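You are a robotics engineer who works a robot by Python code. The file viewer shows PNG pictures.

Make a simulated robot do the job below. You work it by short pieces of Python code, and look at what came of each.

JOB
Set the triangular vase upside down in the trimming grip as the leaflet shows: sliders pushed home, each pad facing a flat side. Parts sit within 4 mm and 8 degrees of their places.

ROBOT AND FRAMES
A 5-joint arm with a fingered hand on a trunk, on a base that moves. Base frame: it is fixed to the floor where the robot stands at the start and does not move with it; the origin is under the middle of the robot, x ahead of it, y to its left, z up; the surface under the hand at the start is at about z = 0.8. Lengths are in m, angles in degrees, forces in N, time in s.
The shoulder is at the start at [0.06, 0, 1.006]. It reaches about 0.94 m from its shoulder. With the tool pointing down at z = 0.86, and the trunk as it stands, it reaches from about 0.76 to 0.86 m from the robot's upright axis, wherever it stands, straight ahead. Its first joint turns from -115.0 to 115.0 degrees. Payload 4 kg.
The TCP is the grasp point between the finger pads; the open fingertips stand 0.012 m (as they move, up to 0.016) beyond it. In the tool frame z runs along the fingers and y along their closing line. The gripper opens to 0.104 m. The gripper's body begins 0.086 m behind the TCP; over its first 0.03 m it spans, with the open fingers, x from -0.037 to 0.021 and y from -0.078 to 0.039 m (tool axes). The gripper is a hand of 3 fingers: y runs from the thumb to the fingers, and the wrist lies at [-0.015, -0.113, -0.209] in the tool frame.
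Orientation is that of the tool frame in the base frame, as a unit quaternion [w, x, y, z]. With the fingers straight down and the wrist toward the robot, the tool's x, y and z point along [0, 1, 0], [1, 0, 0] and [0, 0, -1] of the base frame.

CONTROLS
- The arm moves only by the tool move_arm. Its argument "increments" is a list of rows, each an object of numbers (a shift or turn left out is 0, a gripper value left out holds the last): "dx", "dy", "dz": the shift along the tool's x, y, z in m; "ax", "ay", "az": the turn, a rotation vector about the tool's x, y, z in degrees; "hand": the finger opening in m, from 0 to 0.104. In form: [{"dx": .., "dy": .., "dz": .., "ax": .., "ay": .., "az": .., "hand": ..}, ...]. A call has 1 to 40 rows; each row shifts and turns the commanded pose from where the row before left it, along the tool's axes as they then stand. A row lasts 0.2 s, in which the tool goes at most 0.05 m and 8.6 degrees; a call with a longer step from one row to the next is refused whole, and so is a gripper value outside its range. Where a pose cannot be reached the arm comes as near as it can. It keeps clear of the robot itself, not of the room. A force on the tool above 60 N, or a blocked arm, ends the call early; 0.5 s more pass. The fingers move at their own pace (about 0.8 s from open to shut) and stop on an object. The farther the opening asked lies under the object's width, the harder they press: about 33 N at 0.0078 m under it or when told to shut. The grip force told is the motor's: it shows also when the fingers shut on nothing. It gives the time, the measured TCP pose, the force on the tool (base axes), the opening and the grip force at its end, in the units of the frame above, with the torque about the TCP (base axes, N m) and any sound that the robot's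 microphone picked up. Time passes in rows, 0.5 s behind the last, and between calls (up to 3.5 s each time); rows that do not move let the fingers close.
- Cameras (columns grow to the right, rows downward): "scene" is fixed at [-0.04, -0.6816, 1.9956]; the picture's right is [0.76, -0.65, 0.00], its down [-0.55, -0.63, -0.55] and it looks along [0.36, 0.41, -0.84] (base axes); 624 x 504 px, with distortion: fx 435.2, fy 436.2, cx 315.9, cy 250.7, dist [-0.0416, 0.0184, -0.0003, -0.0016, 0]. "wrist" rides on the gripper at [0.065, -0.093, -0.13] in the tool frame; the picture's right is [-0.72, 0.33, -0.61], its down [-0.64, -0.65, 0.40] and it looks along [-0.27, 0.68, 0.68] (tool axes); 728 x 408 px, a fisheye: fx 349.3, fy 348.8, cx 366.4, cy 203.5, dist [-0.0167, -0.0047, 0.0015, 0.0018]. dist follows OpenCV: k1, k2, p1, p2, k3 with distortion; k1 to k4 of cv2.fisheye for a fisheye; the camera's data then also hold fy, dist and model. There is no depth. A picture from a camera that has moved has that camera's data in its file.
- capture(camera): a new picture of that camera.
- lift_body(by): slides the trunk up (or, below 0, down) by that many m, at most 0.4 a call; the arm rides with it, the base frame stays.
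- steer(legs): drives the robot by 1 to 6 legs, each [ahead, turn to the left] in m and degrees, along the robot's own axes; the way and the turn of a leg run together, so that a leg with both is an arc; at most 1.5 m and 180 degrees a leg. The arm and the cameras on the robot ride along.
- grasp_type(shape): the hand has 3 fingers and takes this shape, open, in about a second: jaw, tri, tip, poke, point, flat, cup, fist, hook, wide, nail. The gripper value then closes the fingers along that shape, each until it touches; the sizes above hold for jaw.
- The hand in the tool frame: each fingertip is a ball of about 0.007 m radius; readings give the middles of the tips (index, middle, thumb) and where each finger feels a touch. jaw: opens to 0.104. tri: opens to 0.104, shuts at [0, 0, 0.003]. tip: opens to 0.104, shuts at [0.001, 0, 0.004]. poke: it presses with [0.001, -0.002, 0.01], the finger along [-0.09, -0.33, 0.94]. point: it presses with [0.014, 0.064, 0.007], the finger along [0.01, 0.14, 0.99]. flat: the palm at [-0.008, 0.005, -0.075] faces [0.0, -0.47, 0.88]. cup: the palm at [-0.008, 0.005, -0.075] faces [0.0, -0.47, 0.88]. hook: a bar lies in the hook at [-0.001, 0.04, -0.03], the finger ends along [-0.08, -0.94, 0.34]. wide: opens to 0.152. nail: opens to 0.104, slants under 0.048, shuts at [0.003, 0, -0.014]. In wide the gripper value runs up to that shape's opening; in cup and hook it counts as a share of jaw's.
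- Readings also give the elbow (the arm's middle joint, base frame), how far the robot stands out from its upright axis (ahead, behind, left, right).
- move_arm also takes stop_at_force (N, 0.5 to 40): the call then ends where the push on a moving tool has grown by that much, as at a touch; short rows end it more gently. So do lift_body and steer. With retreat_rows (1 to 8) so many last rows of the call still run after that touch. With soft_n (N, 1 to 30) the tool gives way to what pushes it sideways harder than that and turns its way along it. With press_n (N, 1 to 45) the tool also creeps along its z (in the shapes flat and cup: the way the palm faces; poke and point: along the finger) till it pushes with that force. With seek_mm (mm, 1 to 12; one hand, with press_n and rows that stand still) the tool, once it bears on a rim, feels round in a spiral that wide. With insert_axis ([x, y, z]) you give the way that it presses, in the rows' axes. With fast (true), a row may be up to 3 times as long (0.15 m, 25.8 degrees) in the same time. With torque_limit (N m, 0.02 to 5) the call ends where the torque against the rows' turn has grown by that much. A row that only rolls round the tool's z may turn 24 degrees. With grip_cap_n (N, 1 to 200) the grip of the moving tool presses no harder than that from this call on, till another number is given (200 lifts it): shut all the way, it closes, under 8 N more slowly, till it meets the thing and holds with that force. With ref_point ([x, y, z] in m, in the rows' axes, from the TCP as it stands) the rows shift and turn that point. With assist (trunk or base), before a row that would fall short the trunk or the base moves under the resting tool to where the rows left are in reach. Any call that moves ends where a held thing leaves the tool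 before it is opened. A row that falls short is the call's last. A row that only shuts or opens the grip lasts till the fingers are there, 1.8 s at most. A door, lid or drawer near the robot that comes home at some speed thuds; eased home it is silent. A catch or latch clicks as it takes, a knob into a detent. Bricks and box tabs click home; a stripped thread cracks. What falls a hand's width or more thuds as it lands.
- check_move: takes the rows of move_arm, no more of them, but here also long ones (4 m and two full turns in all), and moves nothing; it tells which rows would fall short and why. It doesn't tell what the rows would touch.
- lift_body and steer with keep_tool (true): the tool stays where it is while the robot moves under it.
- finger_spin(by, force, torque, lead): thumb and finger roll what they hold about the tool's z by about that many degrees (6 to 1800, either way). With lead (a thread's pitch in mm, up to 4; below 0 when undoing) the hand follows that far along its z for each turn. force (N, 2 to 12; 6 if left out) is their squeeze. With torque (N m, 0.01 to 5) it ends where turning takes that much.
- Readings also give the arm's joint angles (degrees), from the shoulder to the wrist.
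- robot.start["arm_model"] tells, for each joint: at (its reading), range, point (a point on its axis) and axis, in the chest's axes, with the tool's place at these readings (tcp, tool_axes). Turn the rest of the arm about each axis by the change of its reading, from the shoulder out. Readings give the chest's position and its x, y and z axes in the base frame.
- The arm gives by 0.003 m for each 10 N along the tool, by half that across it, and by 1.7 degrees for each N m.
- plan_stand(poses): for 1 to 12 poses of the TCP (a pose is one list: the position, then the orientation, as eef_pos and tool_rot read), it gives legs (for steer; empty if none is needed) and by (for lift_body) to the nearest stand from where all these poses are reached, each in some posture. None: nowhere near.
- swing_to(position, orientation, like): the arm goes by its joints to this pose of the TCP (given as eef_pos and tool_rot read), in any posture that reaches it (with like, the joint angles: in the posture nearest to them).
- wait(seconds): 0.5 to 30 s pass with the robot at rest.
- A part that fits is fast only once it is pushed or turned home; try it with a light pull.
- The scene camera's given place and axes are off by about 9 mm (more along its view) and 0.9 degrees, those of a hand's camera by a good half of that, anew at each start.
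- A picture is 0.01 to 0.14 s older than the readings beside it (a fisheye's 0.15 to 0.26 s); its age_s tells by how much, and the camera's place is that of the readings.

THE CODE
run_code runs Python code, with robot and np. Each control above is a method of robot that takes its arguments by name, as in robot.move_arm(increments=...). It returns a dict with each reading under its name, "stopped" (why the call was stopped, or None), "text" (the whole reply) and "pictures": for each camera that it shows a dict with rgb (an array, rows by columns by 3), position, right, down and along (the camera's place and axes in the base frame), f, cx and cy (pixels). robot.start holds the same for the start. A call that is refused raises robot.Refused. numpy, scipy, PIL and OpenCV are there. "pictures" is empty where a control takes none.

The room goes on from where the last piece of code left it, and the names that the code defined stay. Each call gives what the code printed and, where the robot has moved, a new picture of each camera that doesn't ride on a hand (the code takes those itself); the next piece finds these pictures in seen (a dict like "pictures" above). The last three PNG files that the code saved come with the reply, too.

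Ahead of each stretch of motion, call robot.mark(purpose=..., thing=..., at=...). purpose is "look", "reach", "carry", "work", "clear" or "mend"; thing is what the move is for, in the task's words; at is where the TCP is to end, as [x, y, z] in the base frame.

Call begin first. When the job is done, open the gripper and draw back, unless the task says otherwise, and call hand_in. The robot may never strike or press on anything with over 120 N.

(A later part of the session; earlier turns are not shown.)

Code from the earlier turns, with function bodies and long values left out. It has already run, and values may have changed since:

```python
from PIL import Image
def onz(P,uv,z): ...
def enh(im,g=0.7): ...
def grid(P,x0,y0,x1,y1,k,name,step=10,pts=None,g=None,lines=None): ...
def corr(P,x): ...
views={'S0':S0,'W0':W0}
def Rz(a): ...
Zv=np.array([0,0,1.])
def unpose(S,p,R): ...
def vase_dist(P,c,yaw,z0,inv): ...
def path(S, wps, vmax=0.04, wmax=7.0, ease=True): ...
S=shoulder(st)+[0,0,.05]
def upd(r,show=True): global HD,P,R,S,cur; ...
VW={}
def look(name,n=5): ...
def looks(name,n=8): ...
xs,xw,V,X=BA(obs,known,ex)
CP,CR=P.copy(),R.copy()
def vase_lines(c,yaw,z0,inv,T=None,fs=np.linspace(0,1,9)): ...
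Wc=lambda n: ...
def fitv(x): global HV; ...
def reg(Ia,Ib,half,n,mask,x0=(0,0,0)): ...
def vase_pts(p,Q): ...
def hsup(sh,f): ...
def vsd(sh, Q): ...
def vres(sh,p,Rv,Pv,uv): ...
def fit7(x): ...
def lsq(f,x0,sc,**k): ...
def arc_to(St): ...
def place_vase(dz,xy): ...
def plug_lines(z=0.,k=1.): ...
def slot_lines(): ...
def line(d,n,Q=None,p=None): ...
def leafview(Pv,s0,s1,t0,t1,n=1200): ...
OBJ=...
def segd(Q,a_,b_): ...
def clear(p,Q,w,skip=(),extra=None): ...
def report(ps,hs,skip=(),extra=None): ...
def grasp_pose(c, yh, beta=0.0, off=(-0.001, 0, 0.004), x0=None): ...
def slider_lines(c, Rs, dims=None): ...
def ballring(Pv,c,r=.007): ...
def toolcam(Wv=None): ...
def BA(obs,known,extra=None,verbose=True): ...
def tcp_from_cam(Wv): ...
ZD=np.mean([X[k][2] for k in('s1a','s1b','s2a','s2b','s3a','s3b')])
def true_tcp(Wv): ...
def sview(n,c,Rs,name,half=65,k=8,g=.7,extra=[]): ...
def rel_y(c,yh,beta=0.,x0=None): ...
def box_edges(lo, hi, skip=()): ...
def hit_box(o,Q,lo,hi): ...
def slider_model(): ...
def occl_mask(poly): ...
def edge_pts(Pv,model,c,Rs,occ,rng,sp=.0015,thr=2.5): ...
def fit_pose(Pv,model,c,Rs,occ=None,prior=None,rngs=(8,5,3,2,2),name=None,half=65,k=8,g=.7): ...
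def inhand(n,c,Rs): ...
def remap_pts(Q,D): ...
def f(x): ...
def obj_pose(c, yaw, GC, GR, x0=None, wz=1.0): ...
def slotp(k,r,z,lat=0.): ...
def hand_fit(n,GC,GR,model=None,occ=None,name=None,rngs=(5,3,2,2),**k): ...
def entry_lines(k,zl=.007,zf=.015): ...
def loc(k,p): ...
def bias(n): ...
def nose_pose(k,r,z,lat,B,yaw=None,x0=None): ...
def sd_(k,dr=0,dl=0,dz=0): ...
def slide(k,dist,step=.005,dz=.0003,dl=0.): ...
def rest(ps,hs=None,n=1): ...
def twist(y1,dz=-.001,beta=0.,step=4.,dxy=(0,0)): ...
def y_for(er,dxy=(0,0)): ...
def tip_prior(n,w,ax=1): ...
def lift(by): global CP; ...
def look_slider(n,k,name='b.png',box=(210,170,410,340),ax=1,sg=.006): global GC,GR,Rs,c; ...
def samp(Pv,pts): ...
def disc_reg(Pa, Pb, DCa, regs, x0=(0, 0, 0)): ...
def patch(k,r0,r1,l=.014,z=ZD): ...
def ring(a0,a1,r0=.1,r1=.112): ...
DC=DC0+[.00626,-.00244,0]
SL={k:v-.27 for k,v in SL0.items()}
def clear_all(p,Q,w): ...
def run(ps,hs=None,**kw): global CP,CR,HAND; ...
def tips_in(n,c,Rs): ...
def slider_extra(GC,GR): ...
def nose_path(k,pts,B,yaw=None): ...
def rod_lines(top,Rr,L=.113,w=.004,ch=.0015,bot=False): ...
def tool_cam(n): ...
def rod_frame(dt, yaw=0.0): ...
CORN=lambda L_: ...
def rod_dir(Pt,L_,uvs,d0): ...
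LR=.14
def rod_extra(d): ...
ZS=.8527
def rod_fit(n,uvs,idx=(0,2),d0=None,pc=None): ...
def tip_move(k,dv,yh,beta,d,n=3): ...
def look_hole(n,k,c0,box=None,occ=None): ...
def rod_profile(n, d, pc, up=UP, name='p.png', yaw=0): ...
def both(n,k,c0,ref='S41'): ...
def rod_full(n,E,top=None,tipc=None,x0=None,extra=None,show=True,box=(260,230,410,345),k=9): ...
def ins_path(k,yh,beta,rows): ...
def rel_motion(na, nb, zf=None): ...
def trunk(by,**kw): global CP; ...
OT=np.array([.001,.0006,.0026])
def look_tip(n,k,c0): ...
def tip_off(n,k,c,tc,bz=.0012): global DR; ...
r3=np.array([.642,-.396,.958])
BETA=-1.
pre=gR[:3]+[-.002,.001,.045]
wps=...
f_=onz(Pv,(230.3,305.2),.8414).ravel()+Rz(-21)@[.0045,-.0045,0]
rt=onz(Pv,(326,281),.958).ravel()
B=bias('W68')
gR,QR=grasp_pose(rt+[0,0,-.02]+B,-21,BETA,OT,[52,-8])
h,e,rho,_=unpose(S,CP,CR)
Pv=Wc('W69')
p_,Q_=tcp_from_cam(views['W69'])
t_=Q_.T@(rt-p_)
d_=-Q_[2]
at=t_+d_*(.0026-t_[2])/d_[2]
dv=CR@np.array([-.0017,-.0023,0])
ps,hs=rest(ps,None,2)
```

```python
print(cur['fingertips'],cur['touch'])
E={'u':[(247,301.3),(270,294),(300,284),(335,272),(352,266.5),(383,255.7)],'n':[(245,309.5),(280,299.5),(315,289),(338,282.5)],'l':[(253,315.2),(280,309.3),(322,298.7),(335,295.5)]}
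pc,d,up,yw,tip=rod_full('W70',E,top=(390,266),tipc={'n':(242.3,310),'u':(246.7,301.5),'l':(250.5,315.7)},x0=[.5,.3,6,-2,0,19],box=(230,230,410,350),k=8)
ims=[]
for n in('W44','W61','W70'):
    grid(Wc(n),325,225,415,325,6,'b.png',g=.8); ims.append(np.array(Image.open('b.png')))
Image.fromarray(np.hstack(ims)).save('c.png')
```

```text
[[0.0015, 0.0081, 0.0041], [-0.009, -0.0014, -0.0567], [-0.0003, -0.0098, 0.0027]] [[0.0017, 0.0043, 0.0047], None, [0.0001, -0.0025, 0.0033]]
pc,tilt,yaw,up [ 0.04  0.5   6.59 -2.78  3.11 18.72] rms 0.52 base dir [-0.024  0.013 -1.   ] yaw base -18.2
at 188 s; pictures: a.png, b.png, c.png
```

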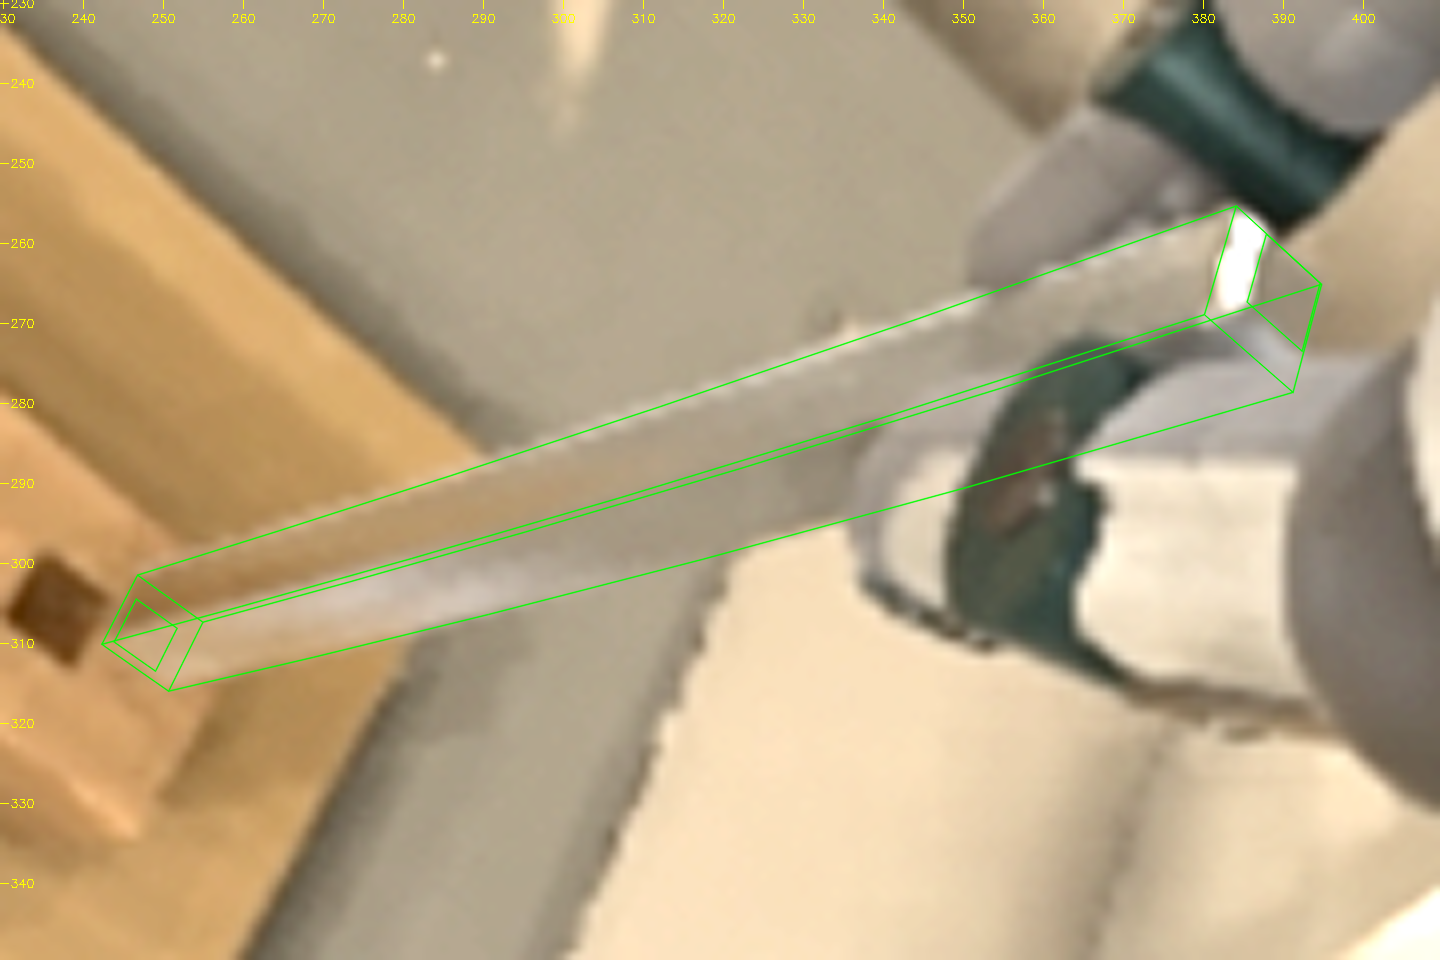

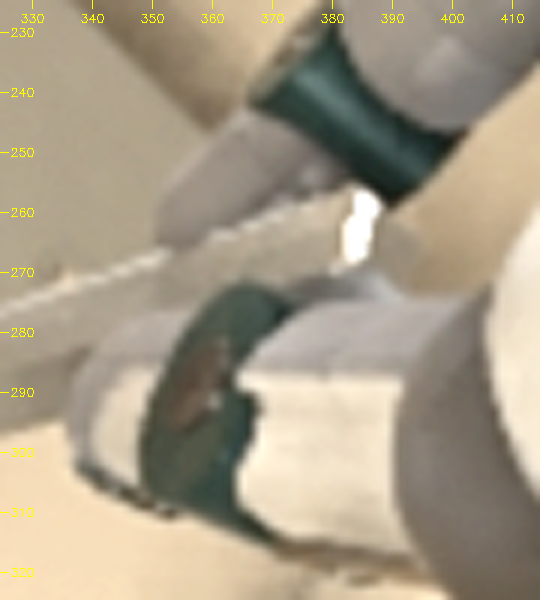

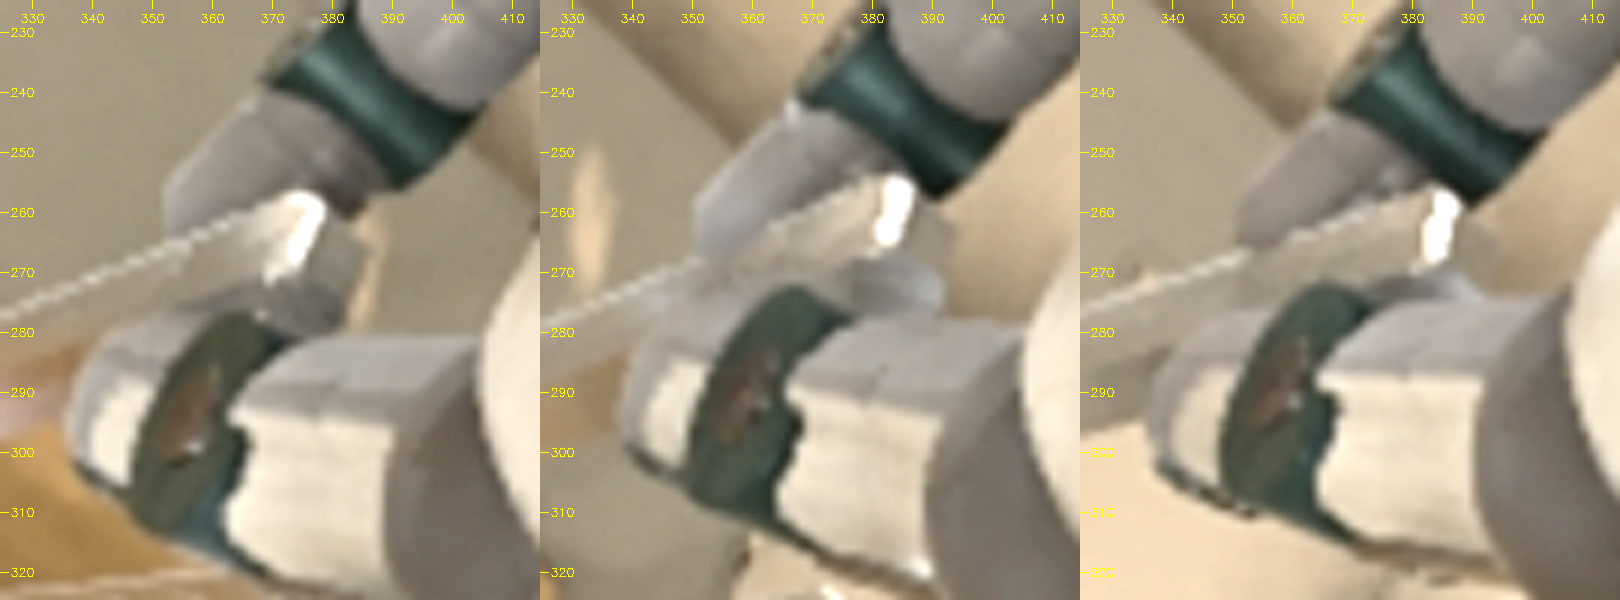

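```python
PC,DR,UP=pc,d,up; LP=LR-UP
OBJ.pop('rod3',None)
yh2=SL[2]-270-3.; b2=-2.
gI,QI=grasp_pose(slotp(2,.0762+.007,ZS+LP+.012),yh2,b2,PC,[40,50]); print(gI,np.degrees(np.arcsin(QI[2,0])))
h,e,rho,_=unpose(S,CP,CR)
wps=[np.r_[CP,e,rho,0],np.r_[.555,-.40,.995,52,0,0],np.r_[.43,-.445,.995,50,22,0],np.r_[.31,-.485,.99,44,43,0],np.r_[gI[:3]+[.002,.035,.003],gI[3]+2,gI[4]-2,0],np.r_[gI,0]]
ps,hs=path(S,wps,.026,4.5); ps,hs=rest(ps,hs,3)
ok=report(ps,[.012]*len(ps))
def hang_clear(q,Q,rad=.016):
    pts=q+Q@PC-np.outer(np.linspace(.01,LP-.012,12),Zv); o={'vase':vase_dist(pts,DC,91.8,ZD,True).min()-rad}
    for n,(a_,b_,r_) in OBJ.items():
        if n!='S2': o[n]=segd(pts,a_,b_).min()-r_-rad
    n=min(o,key=o.get); return n,round(o[n]*1e3)
print([hang_clear(q,Q) for q,Q in ps]); print([round(np.degrees(np.arcsin(-Q[2,1]))) for q,Q in ps])
```

```text
[ 0.2508 -0.5701  0.9876 32.2858 58.1449] 45.89510033770949
31 [('leaf', 75), ('leaf', 75), ('leaf', 81), ('leaf', 90), ('leaf', 102), ('leaf', 112), ('leaf', 121), ('leaf', 130), ('R1', 140), ('R1', 125), ('R1', 109), ('R1', 96), ('R1', 85), ('R1', 78), ('R1', 75), ('vase', 73), ('vase', 64), ('vase', 59), ('vase', 57), ('vase', 55), ('vase', 53), ('vase', 54), ('vase', 55), ('vase', 56), ('vase', 58), ('vase', 54), ('vase', 46), ('vase', 42), ('vase', 42), ('vase', 42), ('vase', 42)]
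J min [-17.  26. 107. -58. -10.] max [ 31.  39. 148.  -5.  58.]
would fall short: row 22, 24 (row 22: joint 3 at its end (1 is at the shoulder); short by 0.014 m and 4.0 degrees; another posture of the arm reaches the last pose; with assist the robot looks for a place from which the rows are in reach)
[('rack', 17), ('rack', 26), ('rack', 42), ('rack', 59), ('P3', 71), ('P3', 83), ('P3', 96), ('P3', 109), ('P3', 122), ('S1', 129), ('S1', 117), ('S1', 106), ('S1', 97), ('S1', 90), ('S1', 85), ('S1', 81), ('vase', 79), ('vase', 71), ('vase', 64), ('vase', 58), ('vase', 53), ('vase', 50), ('vase', 49), ('vase', 48), ('vase', 48), ('vase', 42), ('vase', 34), ('vase', 30), ('vase', 30), ('vase', 30), ('vase', 30)]
[-1, -1, -1, -1, -1, -1, -1, -1, -1, -1, -1, -1, -1, -1, -1, 0, 0, 0, 0, 0, 0, 0, -1, -1, -1, -2, -2, -2, -2, -2, -2]
at 188 s; pictures: scene
```

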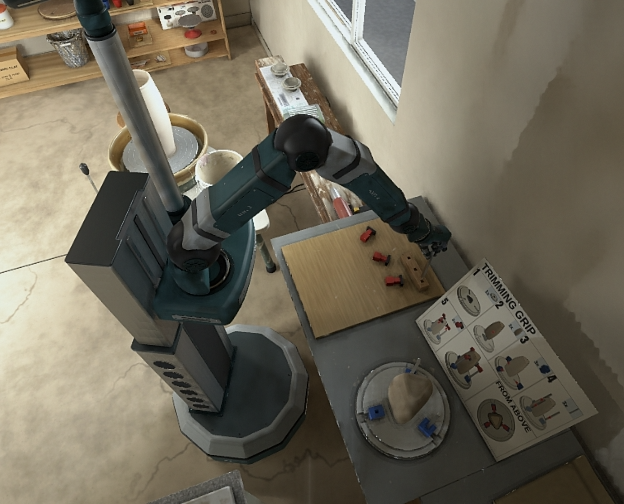

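```python
yh2=SL[2]-270-1.5; b2=0.
gI,QI=grasp_pose(slotp(2,.0762+.007,ZS+LP+.011),yh2,b2,PC,[40,50]); print(gI,np.degrees(np.arcsin(QI[2,0])))
wps=[np.r_[CP,e,rho,0],np.r_[.555,-.40,.993,52,0,0],np.r_[.435,-.455,.99,52,20,0],np.r_[.315,-.495,.986,49,39,0],np.r_[gI[:3]+[.004,.03,.001],gI[3]+4,gI[4]-3,0],np.r_[gI,0]]
ps,hs=path(S,wps,.026,4.5); ps,hs=rest(ps,hs,2)
ok=report(ps,[.012]*len(ps)); print(min(hang_clear(q,Q)[1] for q,Q in ps)); print([round(np.degrees(np.arcsin(-Q[2,1]))) for q,Q in ps])
if ok:
    r=run(ps,None); print(cur['fingertips'])
    look('W71',8); Image.fromarray(enh(Wc('W71')['rgb'],.8)).resize((1456,816),Image.BICUBIC).save('w.png')
    grid(tool_cam('W71'),300,230,440,408,7,'a.png',g=.8)
```

```text
[ 0.2509 -0.5702  0.9867 36.7881 55.7044] 41.42394727536073
29 [('leaf', 75), ('leaf', 75), ('leaf', 80), ('leaf', 90), ('leaf', 101), ('leaf', 110), ('leaf', 118), ('leaf', 127), ('R1', 133), ('R1', 115), ('R1', 98), ('R1', 83), ('R1', 70), ('R1', 63), ('R1', 60), ('vase', 55), ('vase', 46), ('vase', 42), ('vase', 39), ('vase', 38), ('vase', 40), ('vase', 44), ('vase', 47), ('vase', 50), ('vase', 50), ('vase', 44), ('vase', 41), ('vase', 41), ('vase', 41)]
J min [-17.  27. 107. -49. -10.] max [ 31.  39. 144.  -5.  56.]
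every row is in reach
17
[-1, -1, -1, -1, -1, -1, -1, -1, 0, 0, 0, 1, 1, 1, 2, 2, 2, 2, 3, 3, 3, 3, 2, 2, 1, 0, 0, 0, 0]
t 193.9 stop None P [ 0.2493 -0.5682  0.9857] herho [-78.5  36.6  56.   -0.1] S [ 0.1171 -0.1077  1.2346] base [0.0777, -0.0647, -47.6]
  F [-0.4, -0.3, -0.4] T [0.01, 0.0, 0.01] gap 0.0033 grip 5.0 J [31.0, 36.9, 0.0, 139.5, 0.0, -49.9, 56.0]
  | mean force: [0.06, -0.38, -0.52]
  | touch: [[0.0004, 0.005, 0.0033], -, [0.0008, -0.0027, 0.0032]]
  | joints allow a turn about the tool's z of: [0.0, 0.0]
  off aim mm [-1.6  2.  -1. ] deg [-0.12 -0.25 -0.33]
[[0.0015, 0.0081, 0.0041], [-0.009, -0.0014, -0.0567], [-0.0003, -0.0098, 0.0027]]
at 194 s; pictures: scene, w.png, a.png
```

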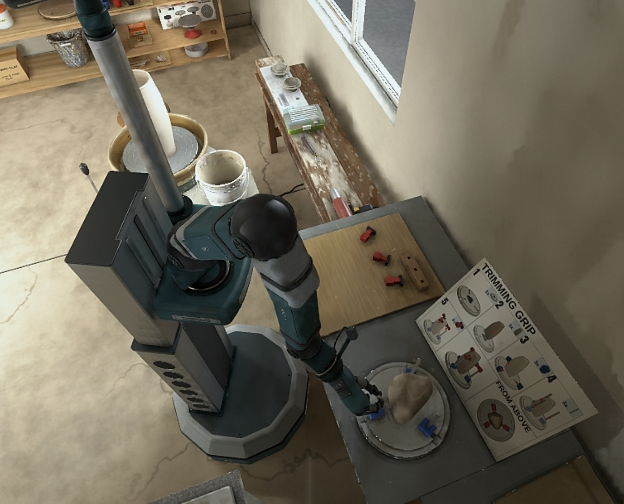

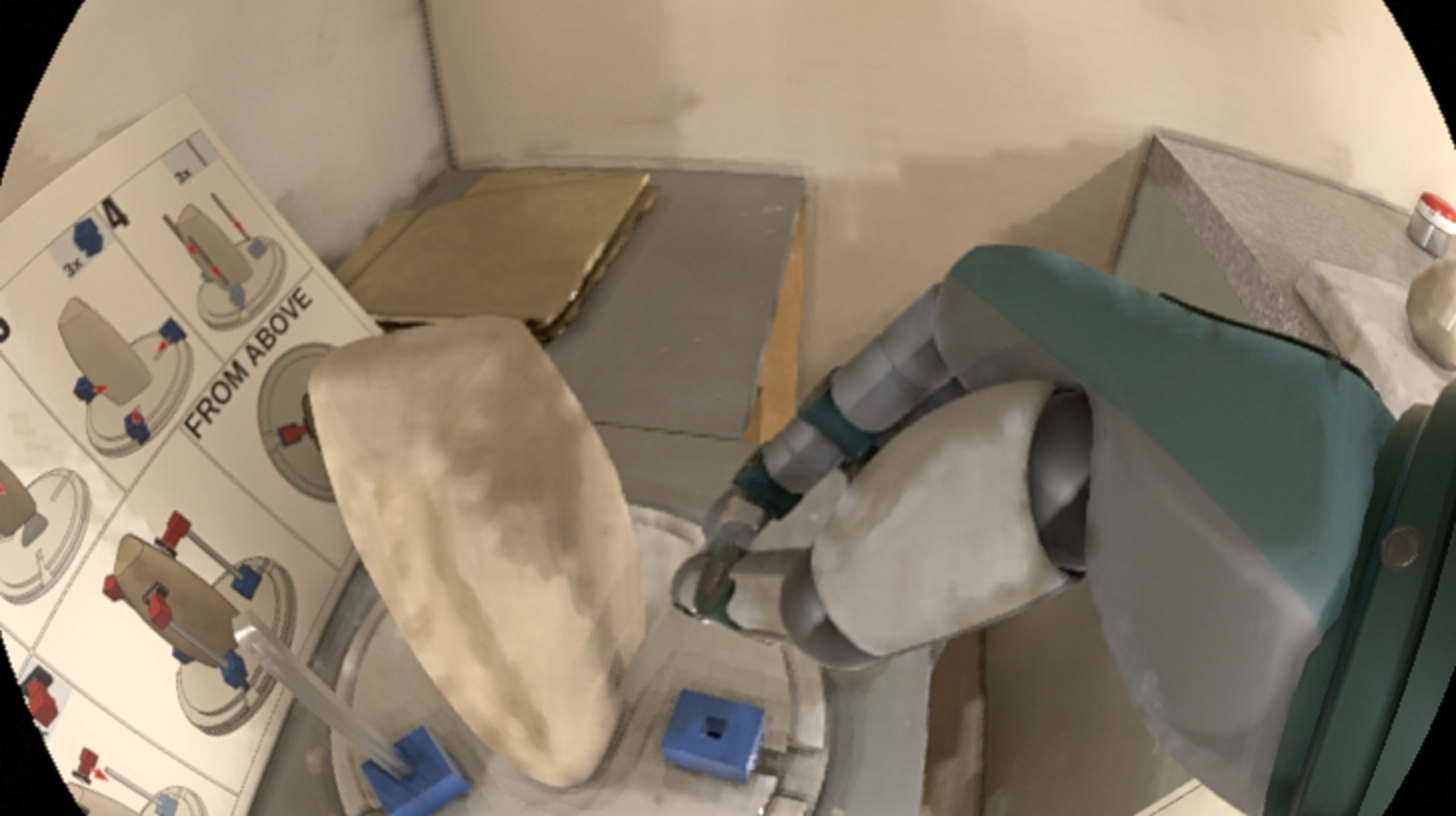

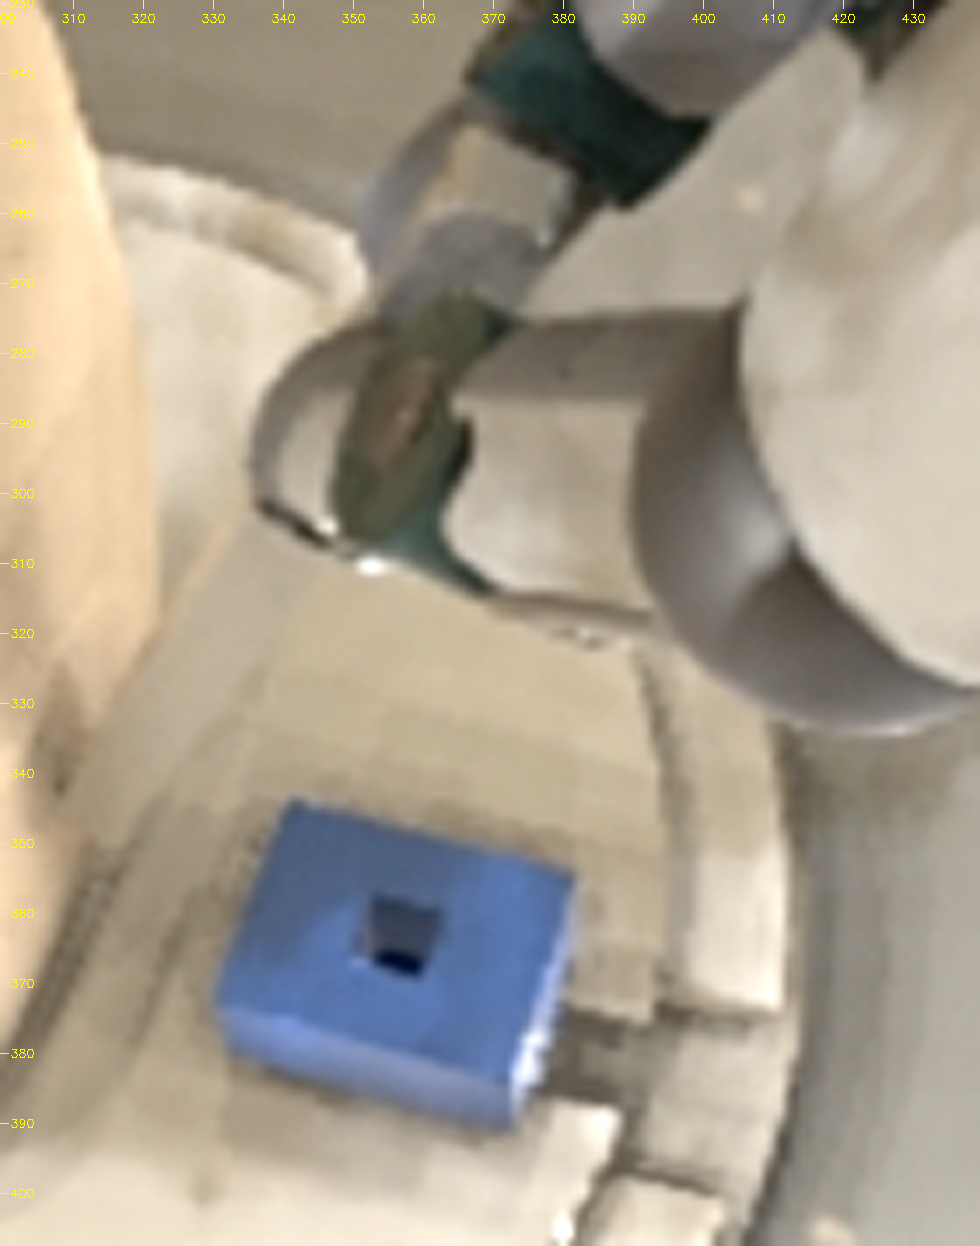

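```python
look('W71',16); Pt=tool_cam('W71')
im=Pt['rgb'][290:375,285:365].astype(float); im=(im-np.percentile(im,3))/(np.percentile(im,97)-np.percentile(im,3)); Q2=dict(Pt); Q2['rgb']=Pt['rgb'].copy(); Q2['rgb'][290:375,285:365]=(np.clip(im,0,1)**1.3*255).astype(np.uint8)
grid(Q2,285,290,365,375,13,'a.png',step=5)
S71=looks('S71',16); grid(S71,345,350,450,450,10,'s.png',g=.8,lines=vase_lines(DC,91.8,ZD,True,fs=[.5,1.]))
a=corr(VW['S68'],xs)['rgb'].astype(float); b=S71['rgb'].astype(float)
Image.fromarray(np.clip(128+2*(b/b[350:460,390:450].mean()-a/a[350:460,390:450].mean())*150,0,255).astype(np.uint8)[350:460,345:460]).resize((1150,1100),Image.BICUBIC).save('d.png')
```

```text
at 194 s; pictures: a.png, s.png, d.png
```

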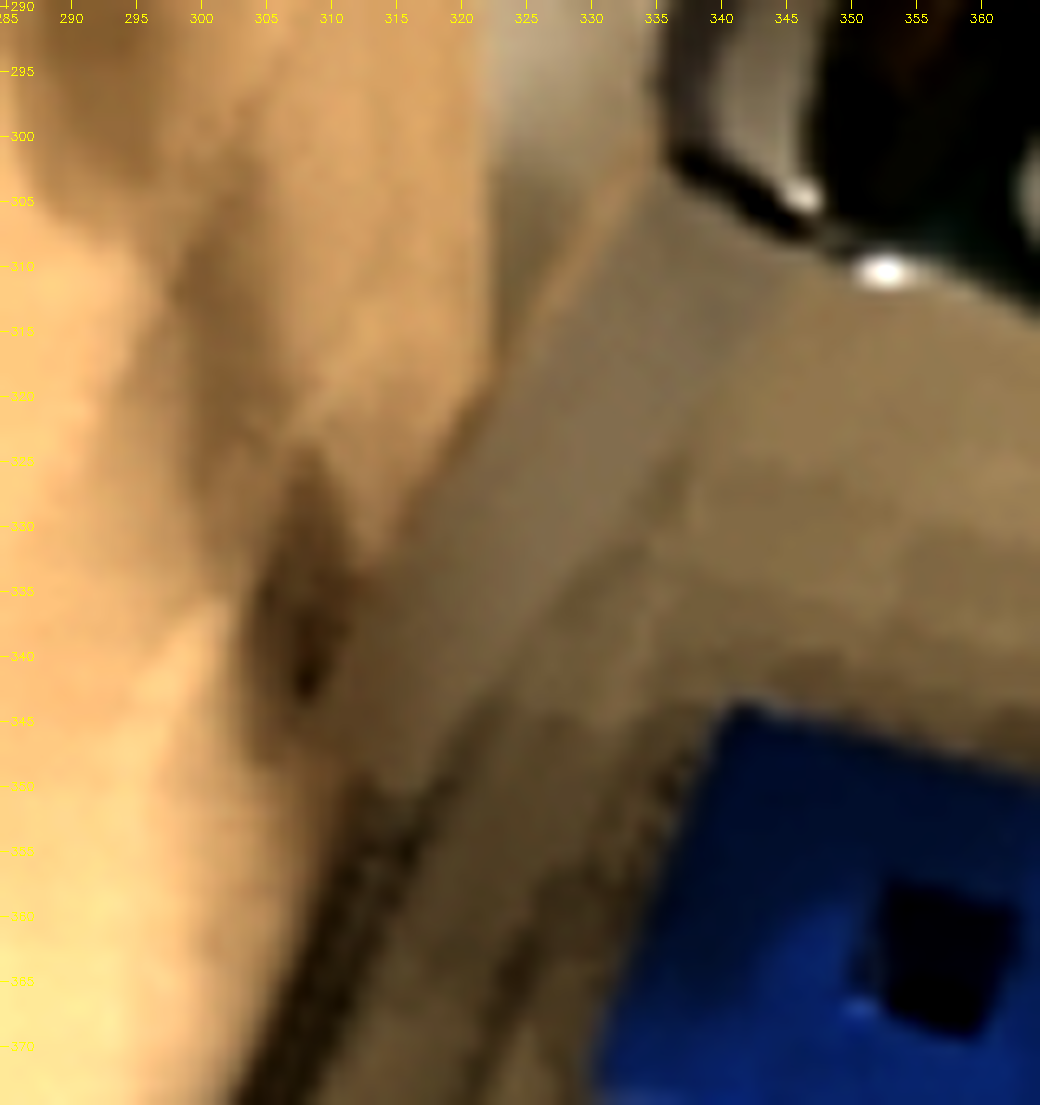

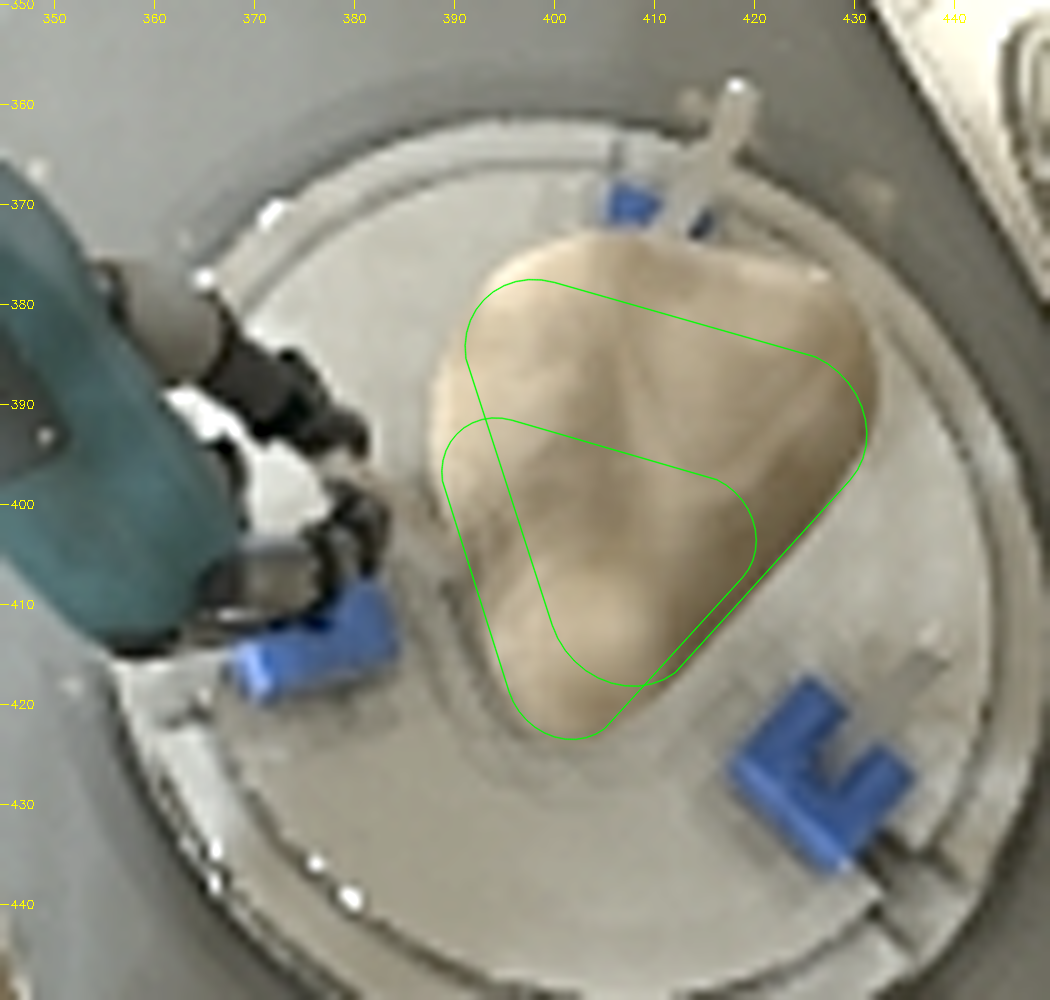

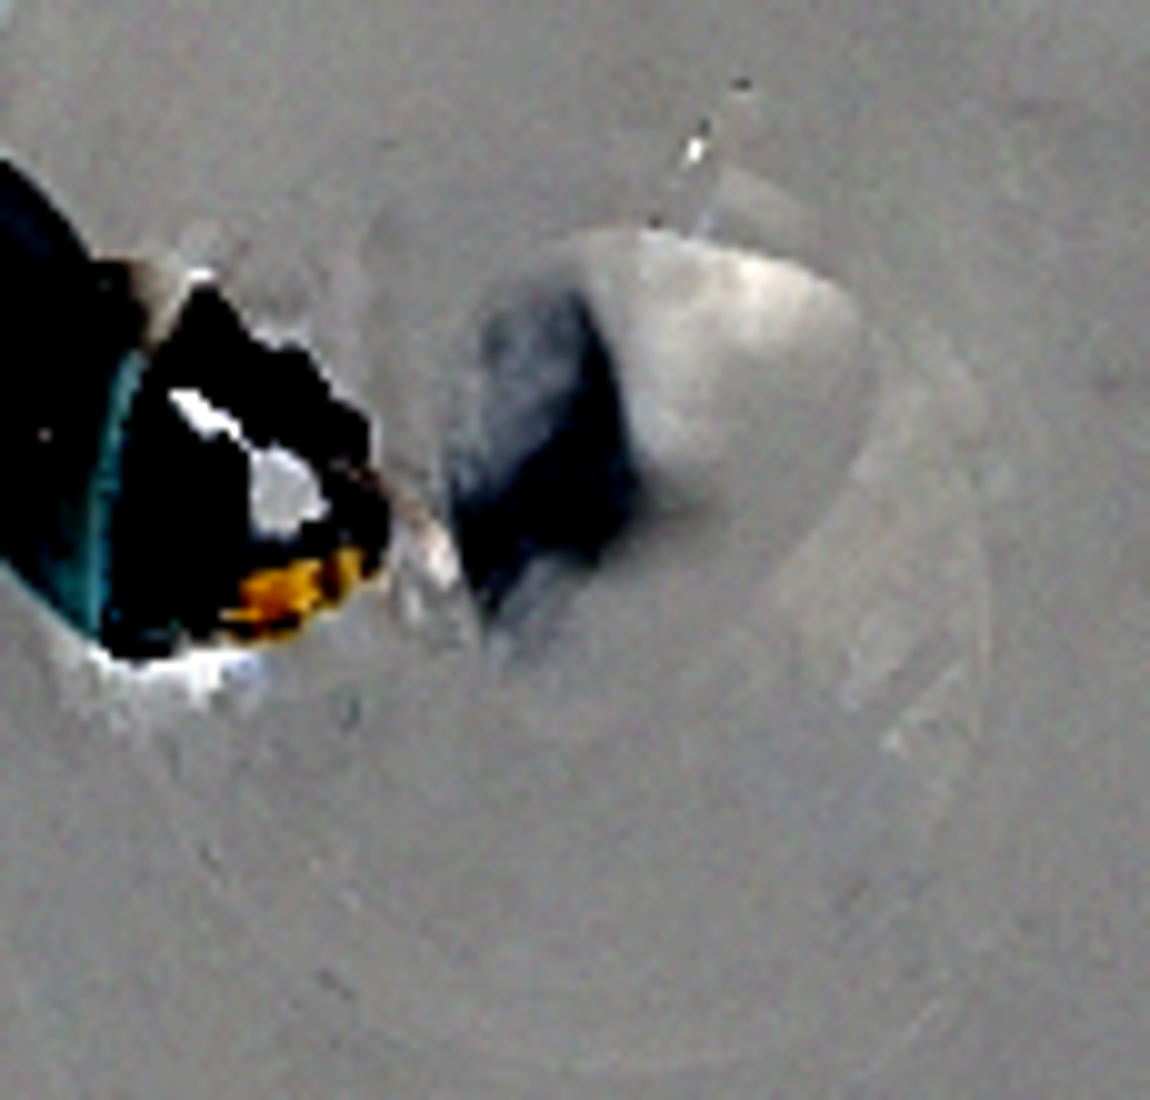

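```python
E={'u':[(334,299.8),(322,319),(364.5,249)],'n':[(335,303.7),(324,319.8),(313,336.5),(361,261)],'l':[(345,311),(332,328.5),(322,342),(375,270)]}
pc,d,up,yw,tip=rod_full('W71',E,top=(371,255),tipc={'n':(307,346),'l':(316.3,351)},x0=[.5,.3,-18,-2,0,19],box=(290,230,410,400),k=8)
print('tip',loc(2,tip),'vase dist',vase_dist(tip[None],DC,91.8,ZD,True))
c=look_hole('W72',2,slotp(2,.0762,ZS))
```

```text
pc,tilt,yaw,up [  0.91   0.7  -21.52  -1.05   2.86  17.95] rms 0.84 base dir [ 0.309 -0.158 -0.938] yaw base -116.9
tip [[ 0.0423 -0.0035  0.8705]] vase dist [0.0065]
fit n 102 rms 0.20 c [ 0.2587 -0.5728  0.8527] yaw,pitch,roll [151.82   0.     0.  ]
hole [[ 0.0767 -0.002   0.8527]]
at 194 s; pictures: a.png, f.png, b.png
```

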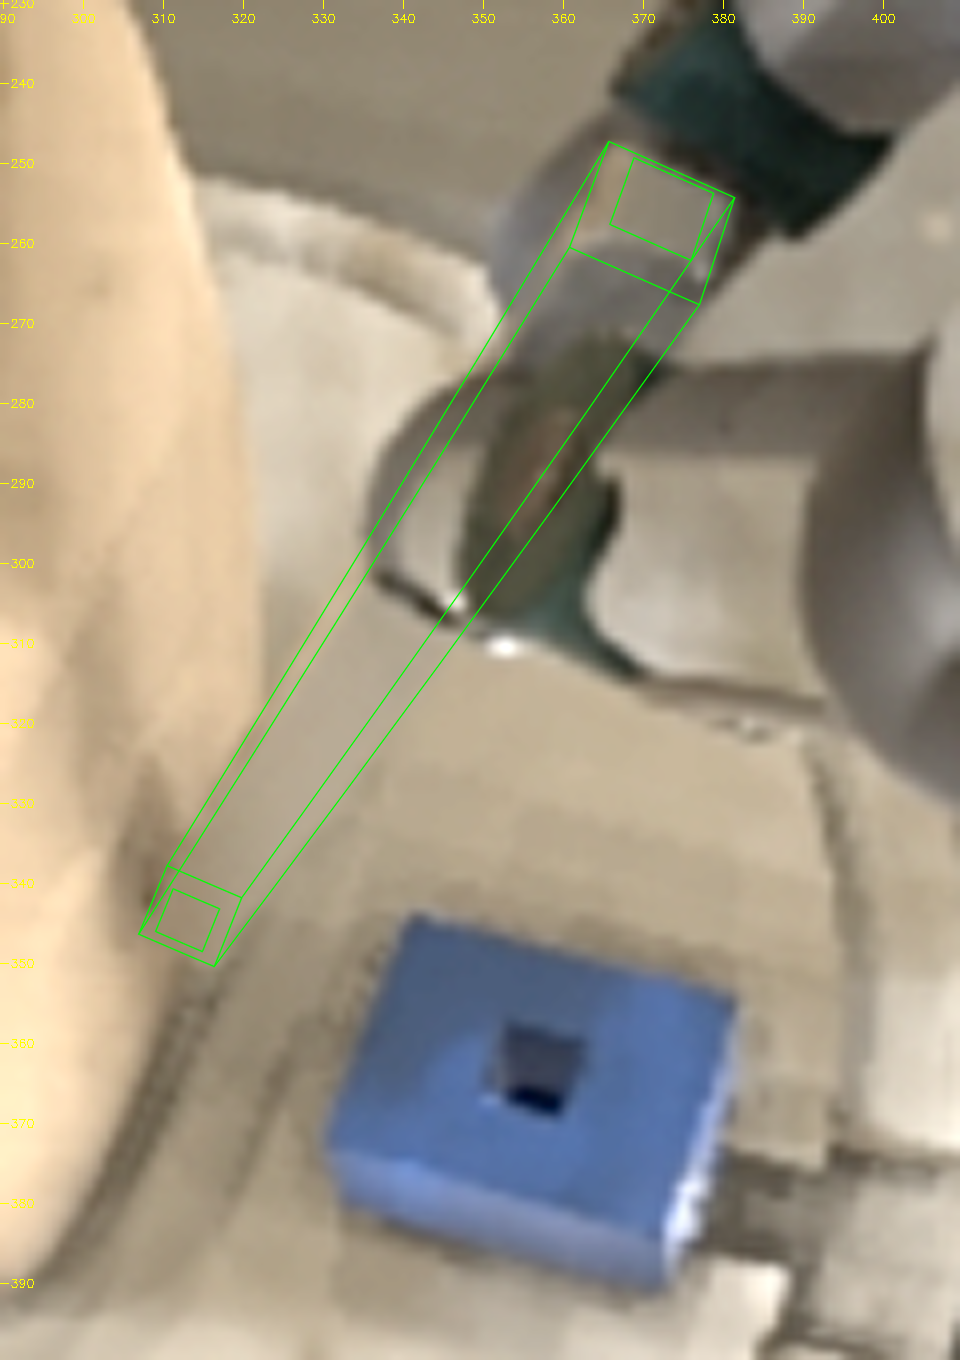

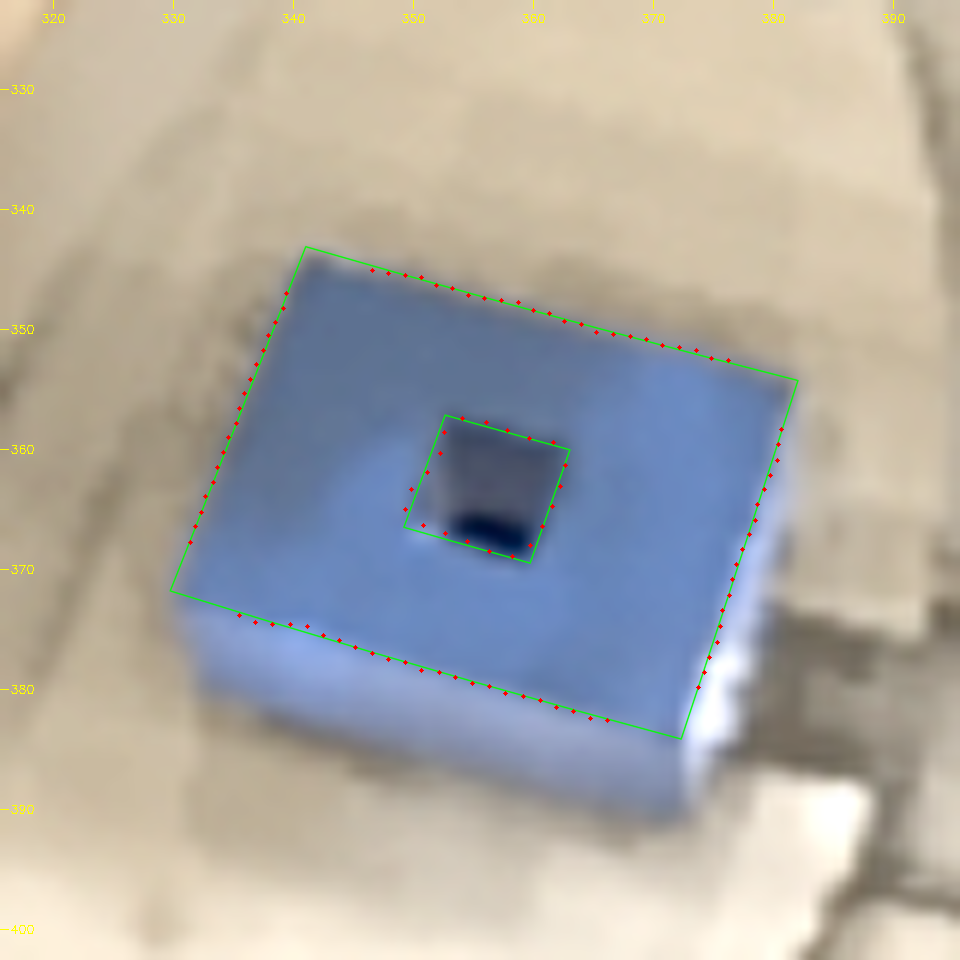

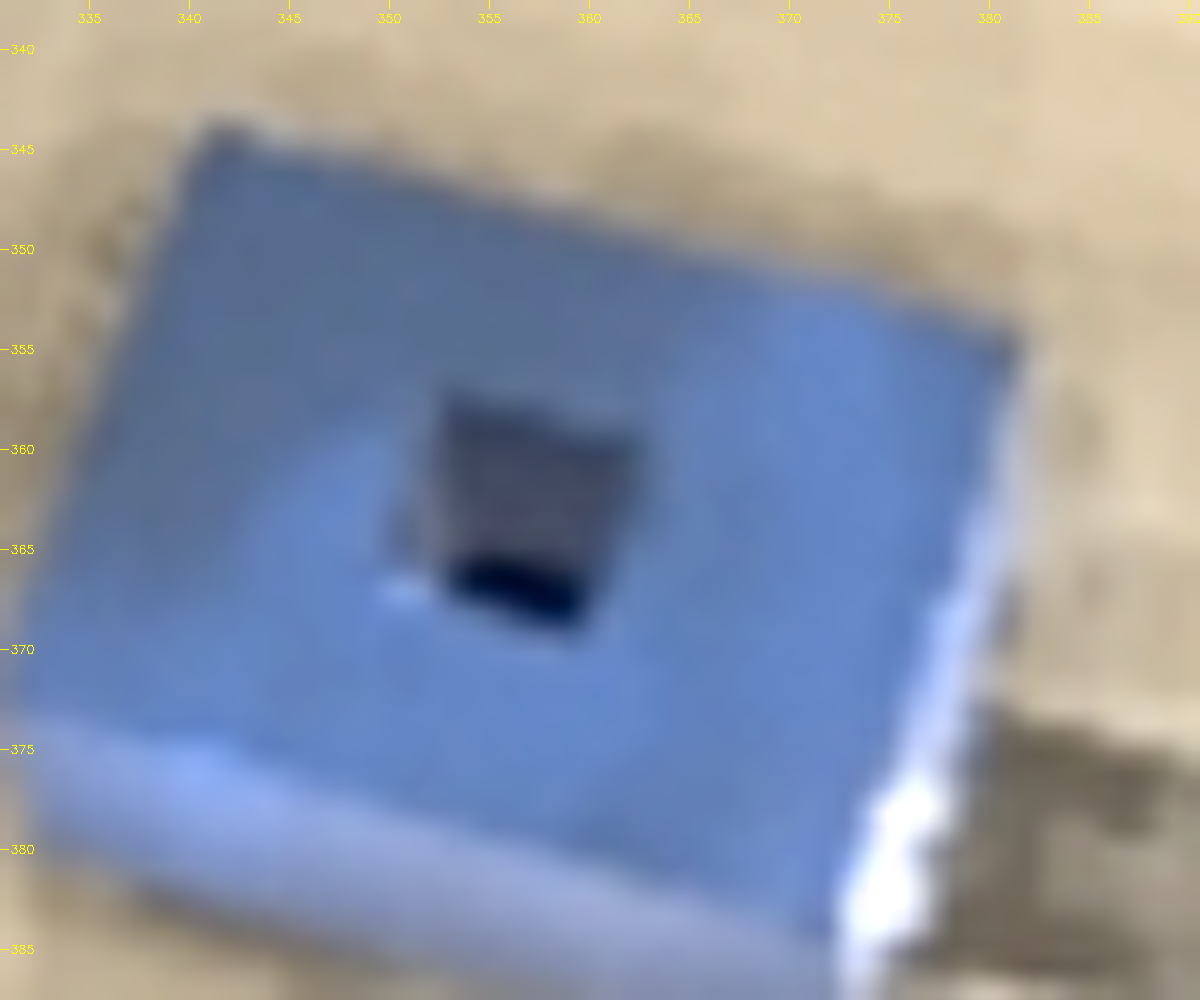

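```python
PC,DR,UP=pc,d,up; LP=LR-UP
yh2=SL[2]-270-2.5; b2=-1.
dv=(loc(2,c)-loc(2,tip))[0]+[0,0,.007]; print(dv)
ps=tip_move(2,dv,yh2,b2,DR,7); ps,hs=rest(ps,None,3)
print(ps[-1][1]@DR,np.round(unpose(S,*ps[-1]),1))
if report(ps,[.012]*len(ps)):
    r=run(ps,None)
    c=look_tip('W73',2,c)
    grid(tool_cam('W73'),290,230,410,400,7,'a.png',g=.8,lines=rod_lines(PC-UP*DR,rod_frame(DR,yw),LR,bot=True))
```

```text
[ 0.0344  0.0015 -0.0108]
[ 0.2634 -0.1558 -0.952 ] [-81.1  37.4  52.9  -0. ]
10 [('vase', 42), ('vase', 47), ('vase', 52), ('vase', 58), ('vase', 64), ('vase', 68), ('vase', 70), ('vase', 70), ('vase', 70), ('vase', 70)]
J min [ 31.  37. 139. -52.  53.] max [ 34.  37. 142. -49.  56.]
every row is in reach
t 196.0 stop None P [ 0.2252 -0.5546  0.9761] herho [-81.   37.1  53.4  -0.2] S [ 0.1171 -0.1077  1.2346] base [0.0778, -0.0647, -47.6]
  F [-0.1, -0.7, -0.6] T [0.0, 0.03, -0.03] gap 0.0033 grip 4.6 J [33.7, 37.6, 0.0, 142.3, 0.0, -52.7, 53.2]
  | mean force: [0.07, 0.29, -0.91]
  | touch: [[0.0008, 0.0056, 0.0037], -, [0.0, -0.0033, 0.0029]]
  | joints allow a turn about the tool's z of: [0.0, 0.0]
  off aim mm [ 0.4  0.4 -1.3] deg [-0.24 -0.29 -0.28]
fit n 90 rms 0.25 c [ 0.2602 -0.5727  0.8527] yaw,pitch,roll [151.95  -0.    -0.  ]
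hole [[ 0.0754 -0.0028  0.8527]]
camera slope [ 0.2479 -0.3699]
at 196 s; pictures: scene, f.png, b.png, a.png
```

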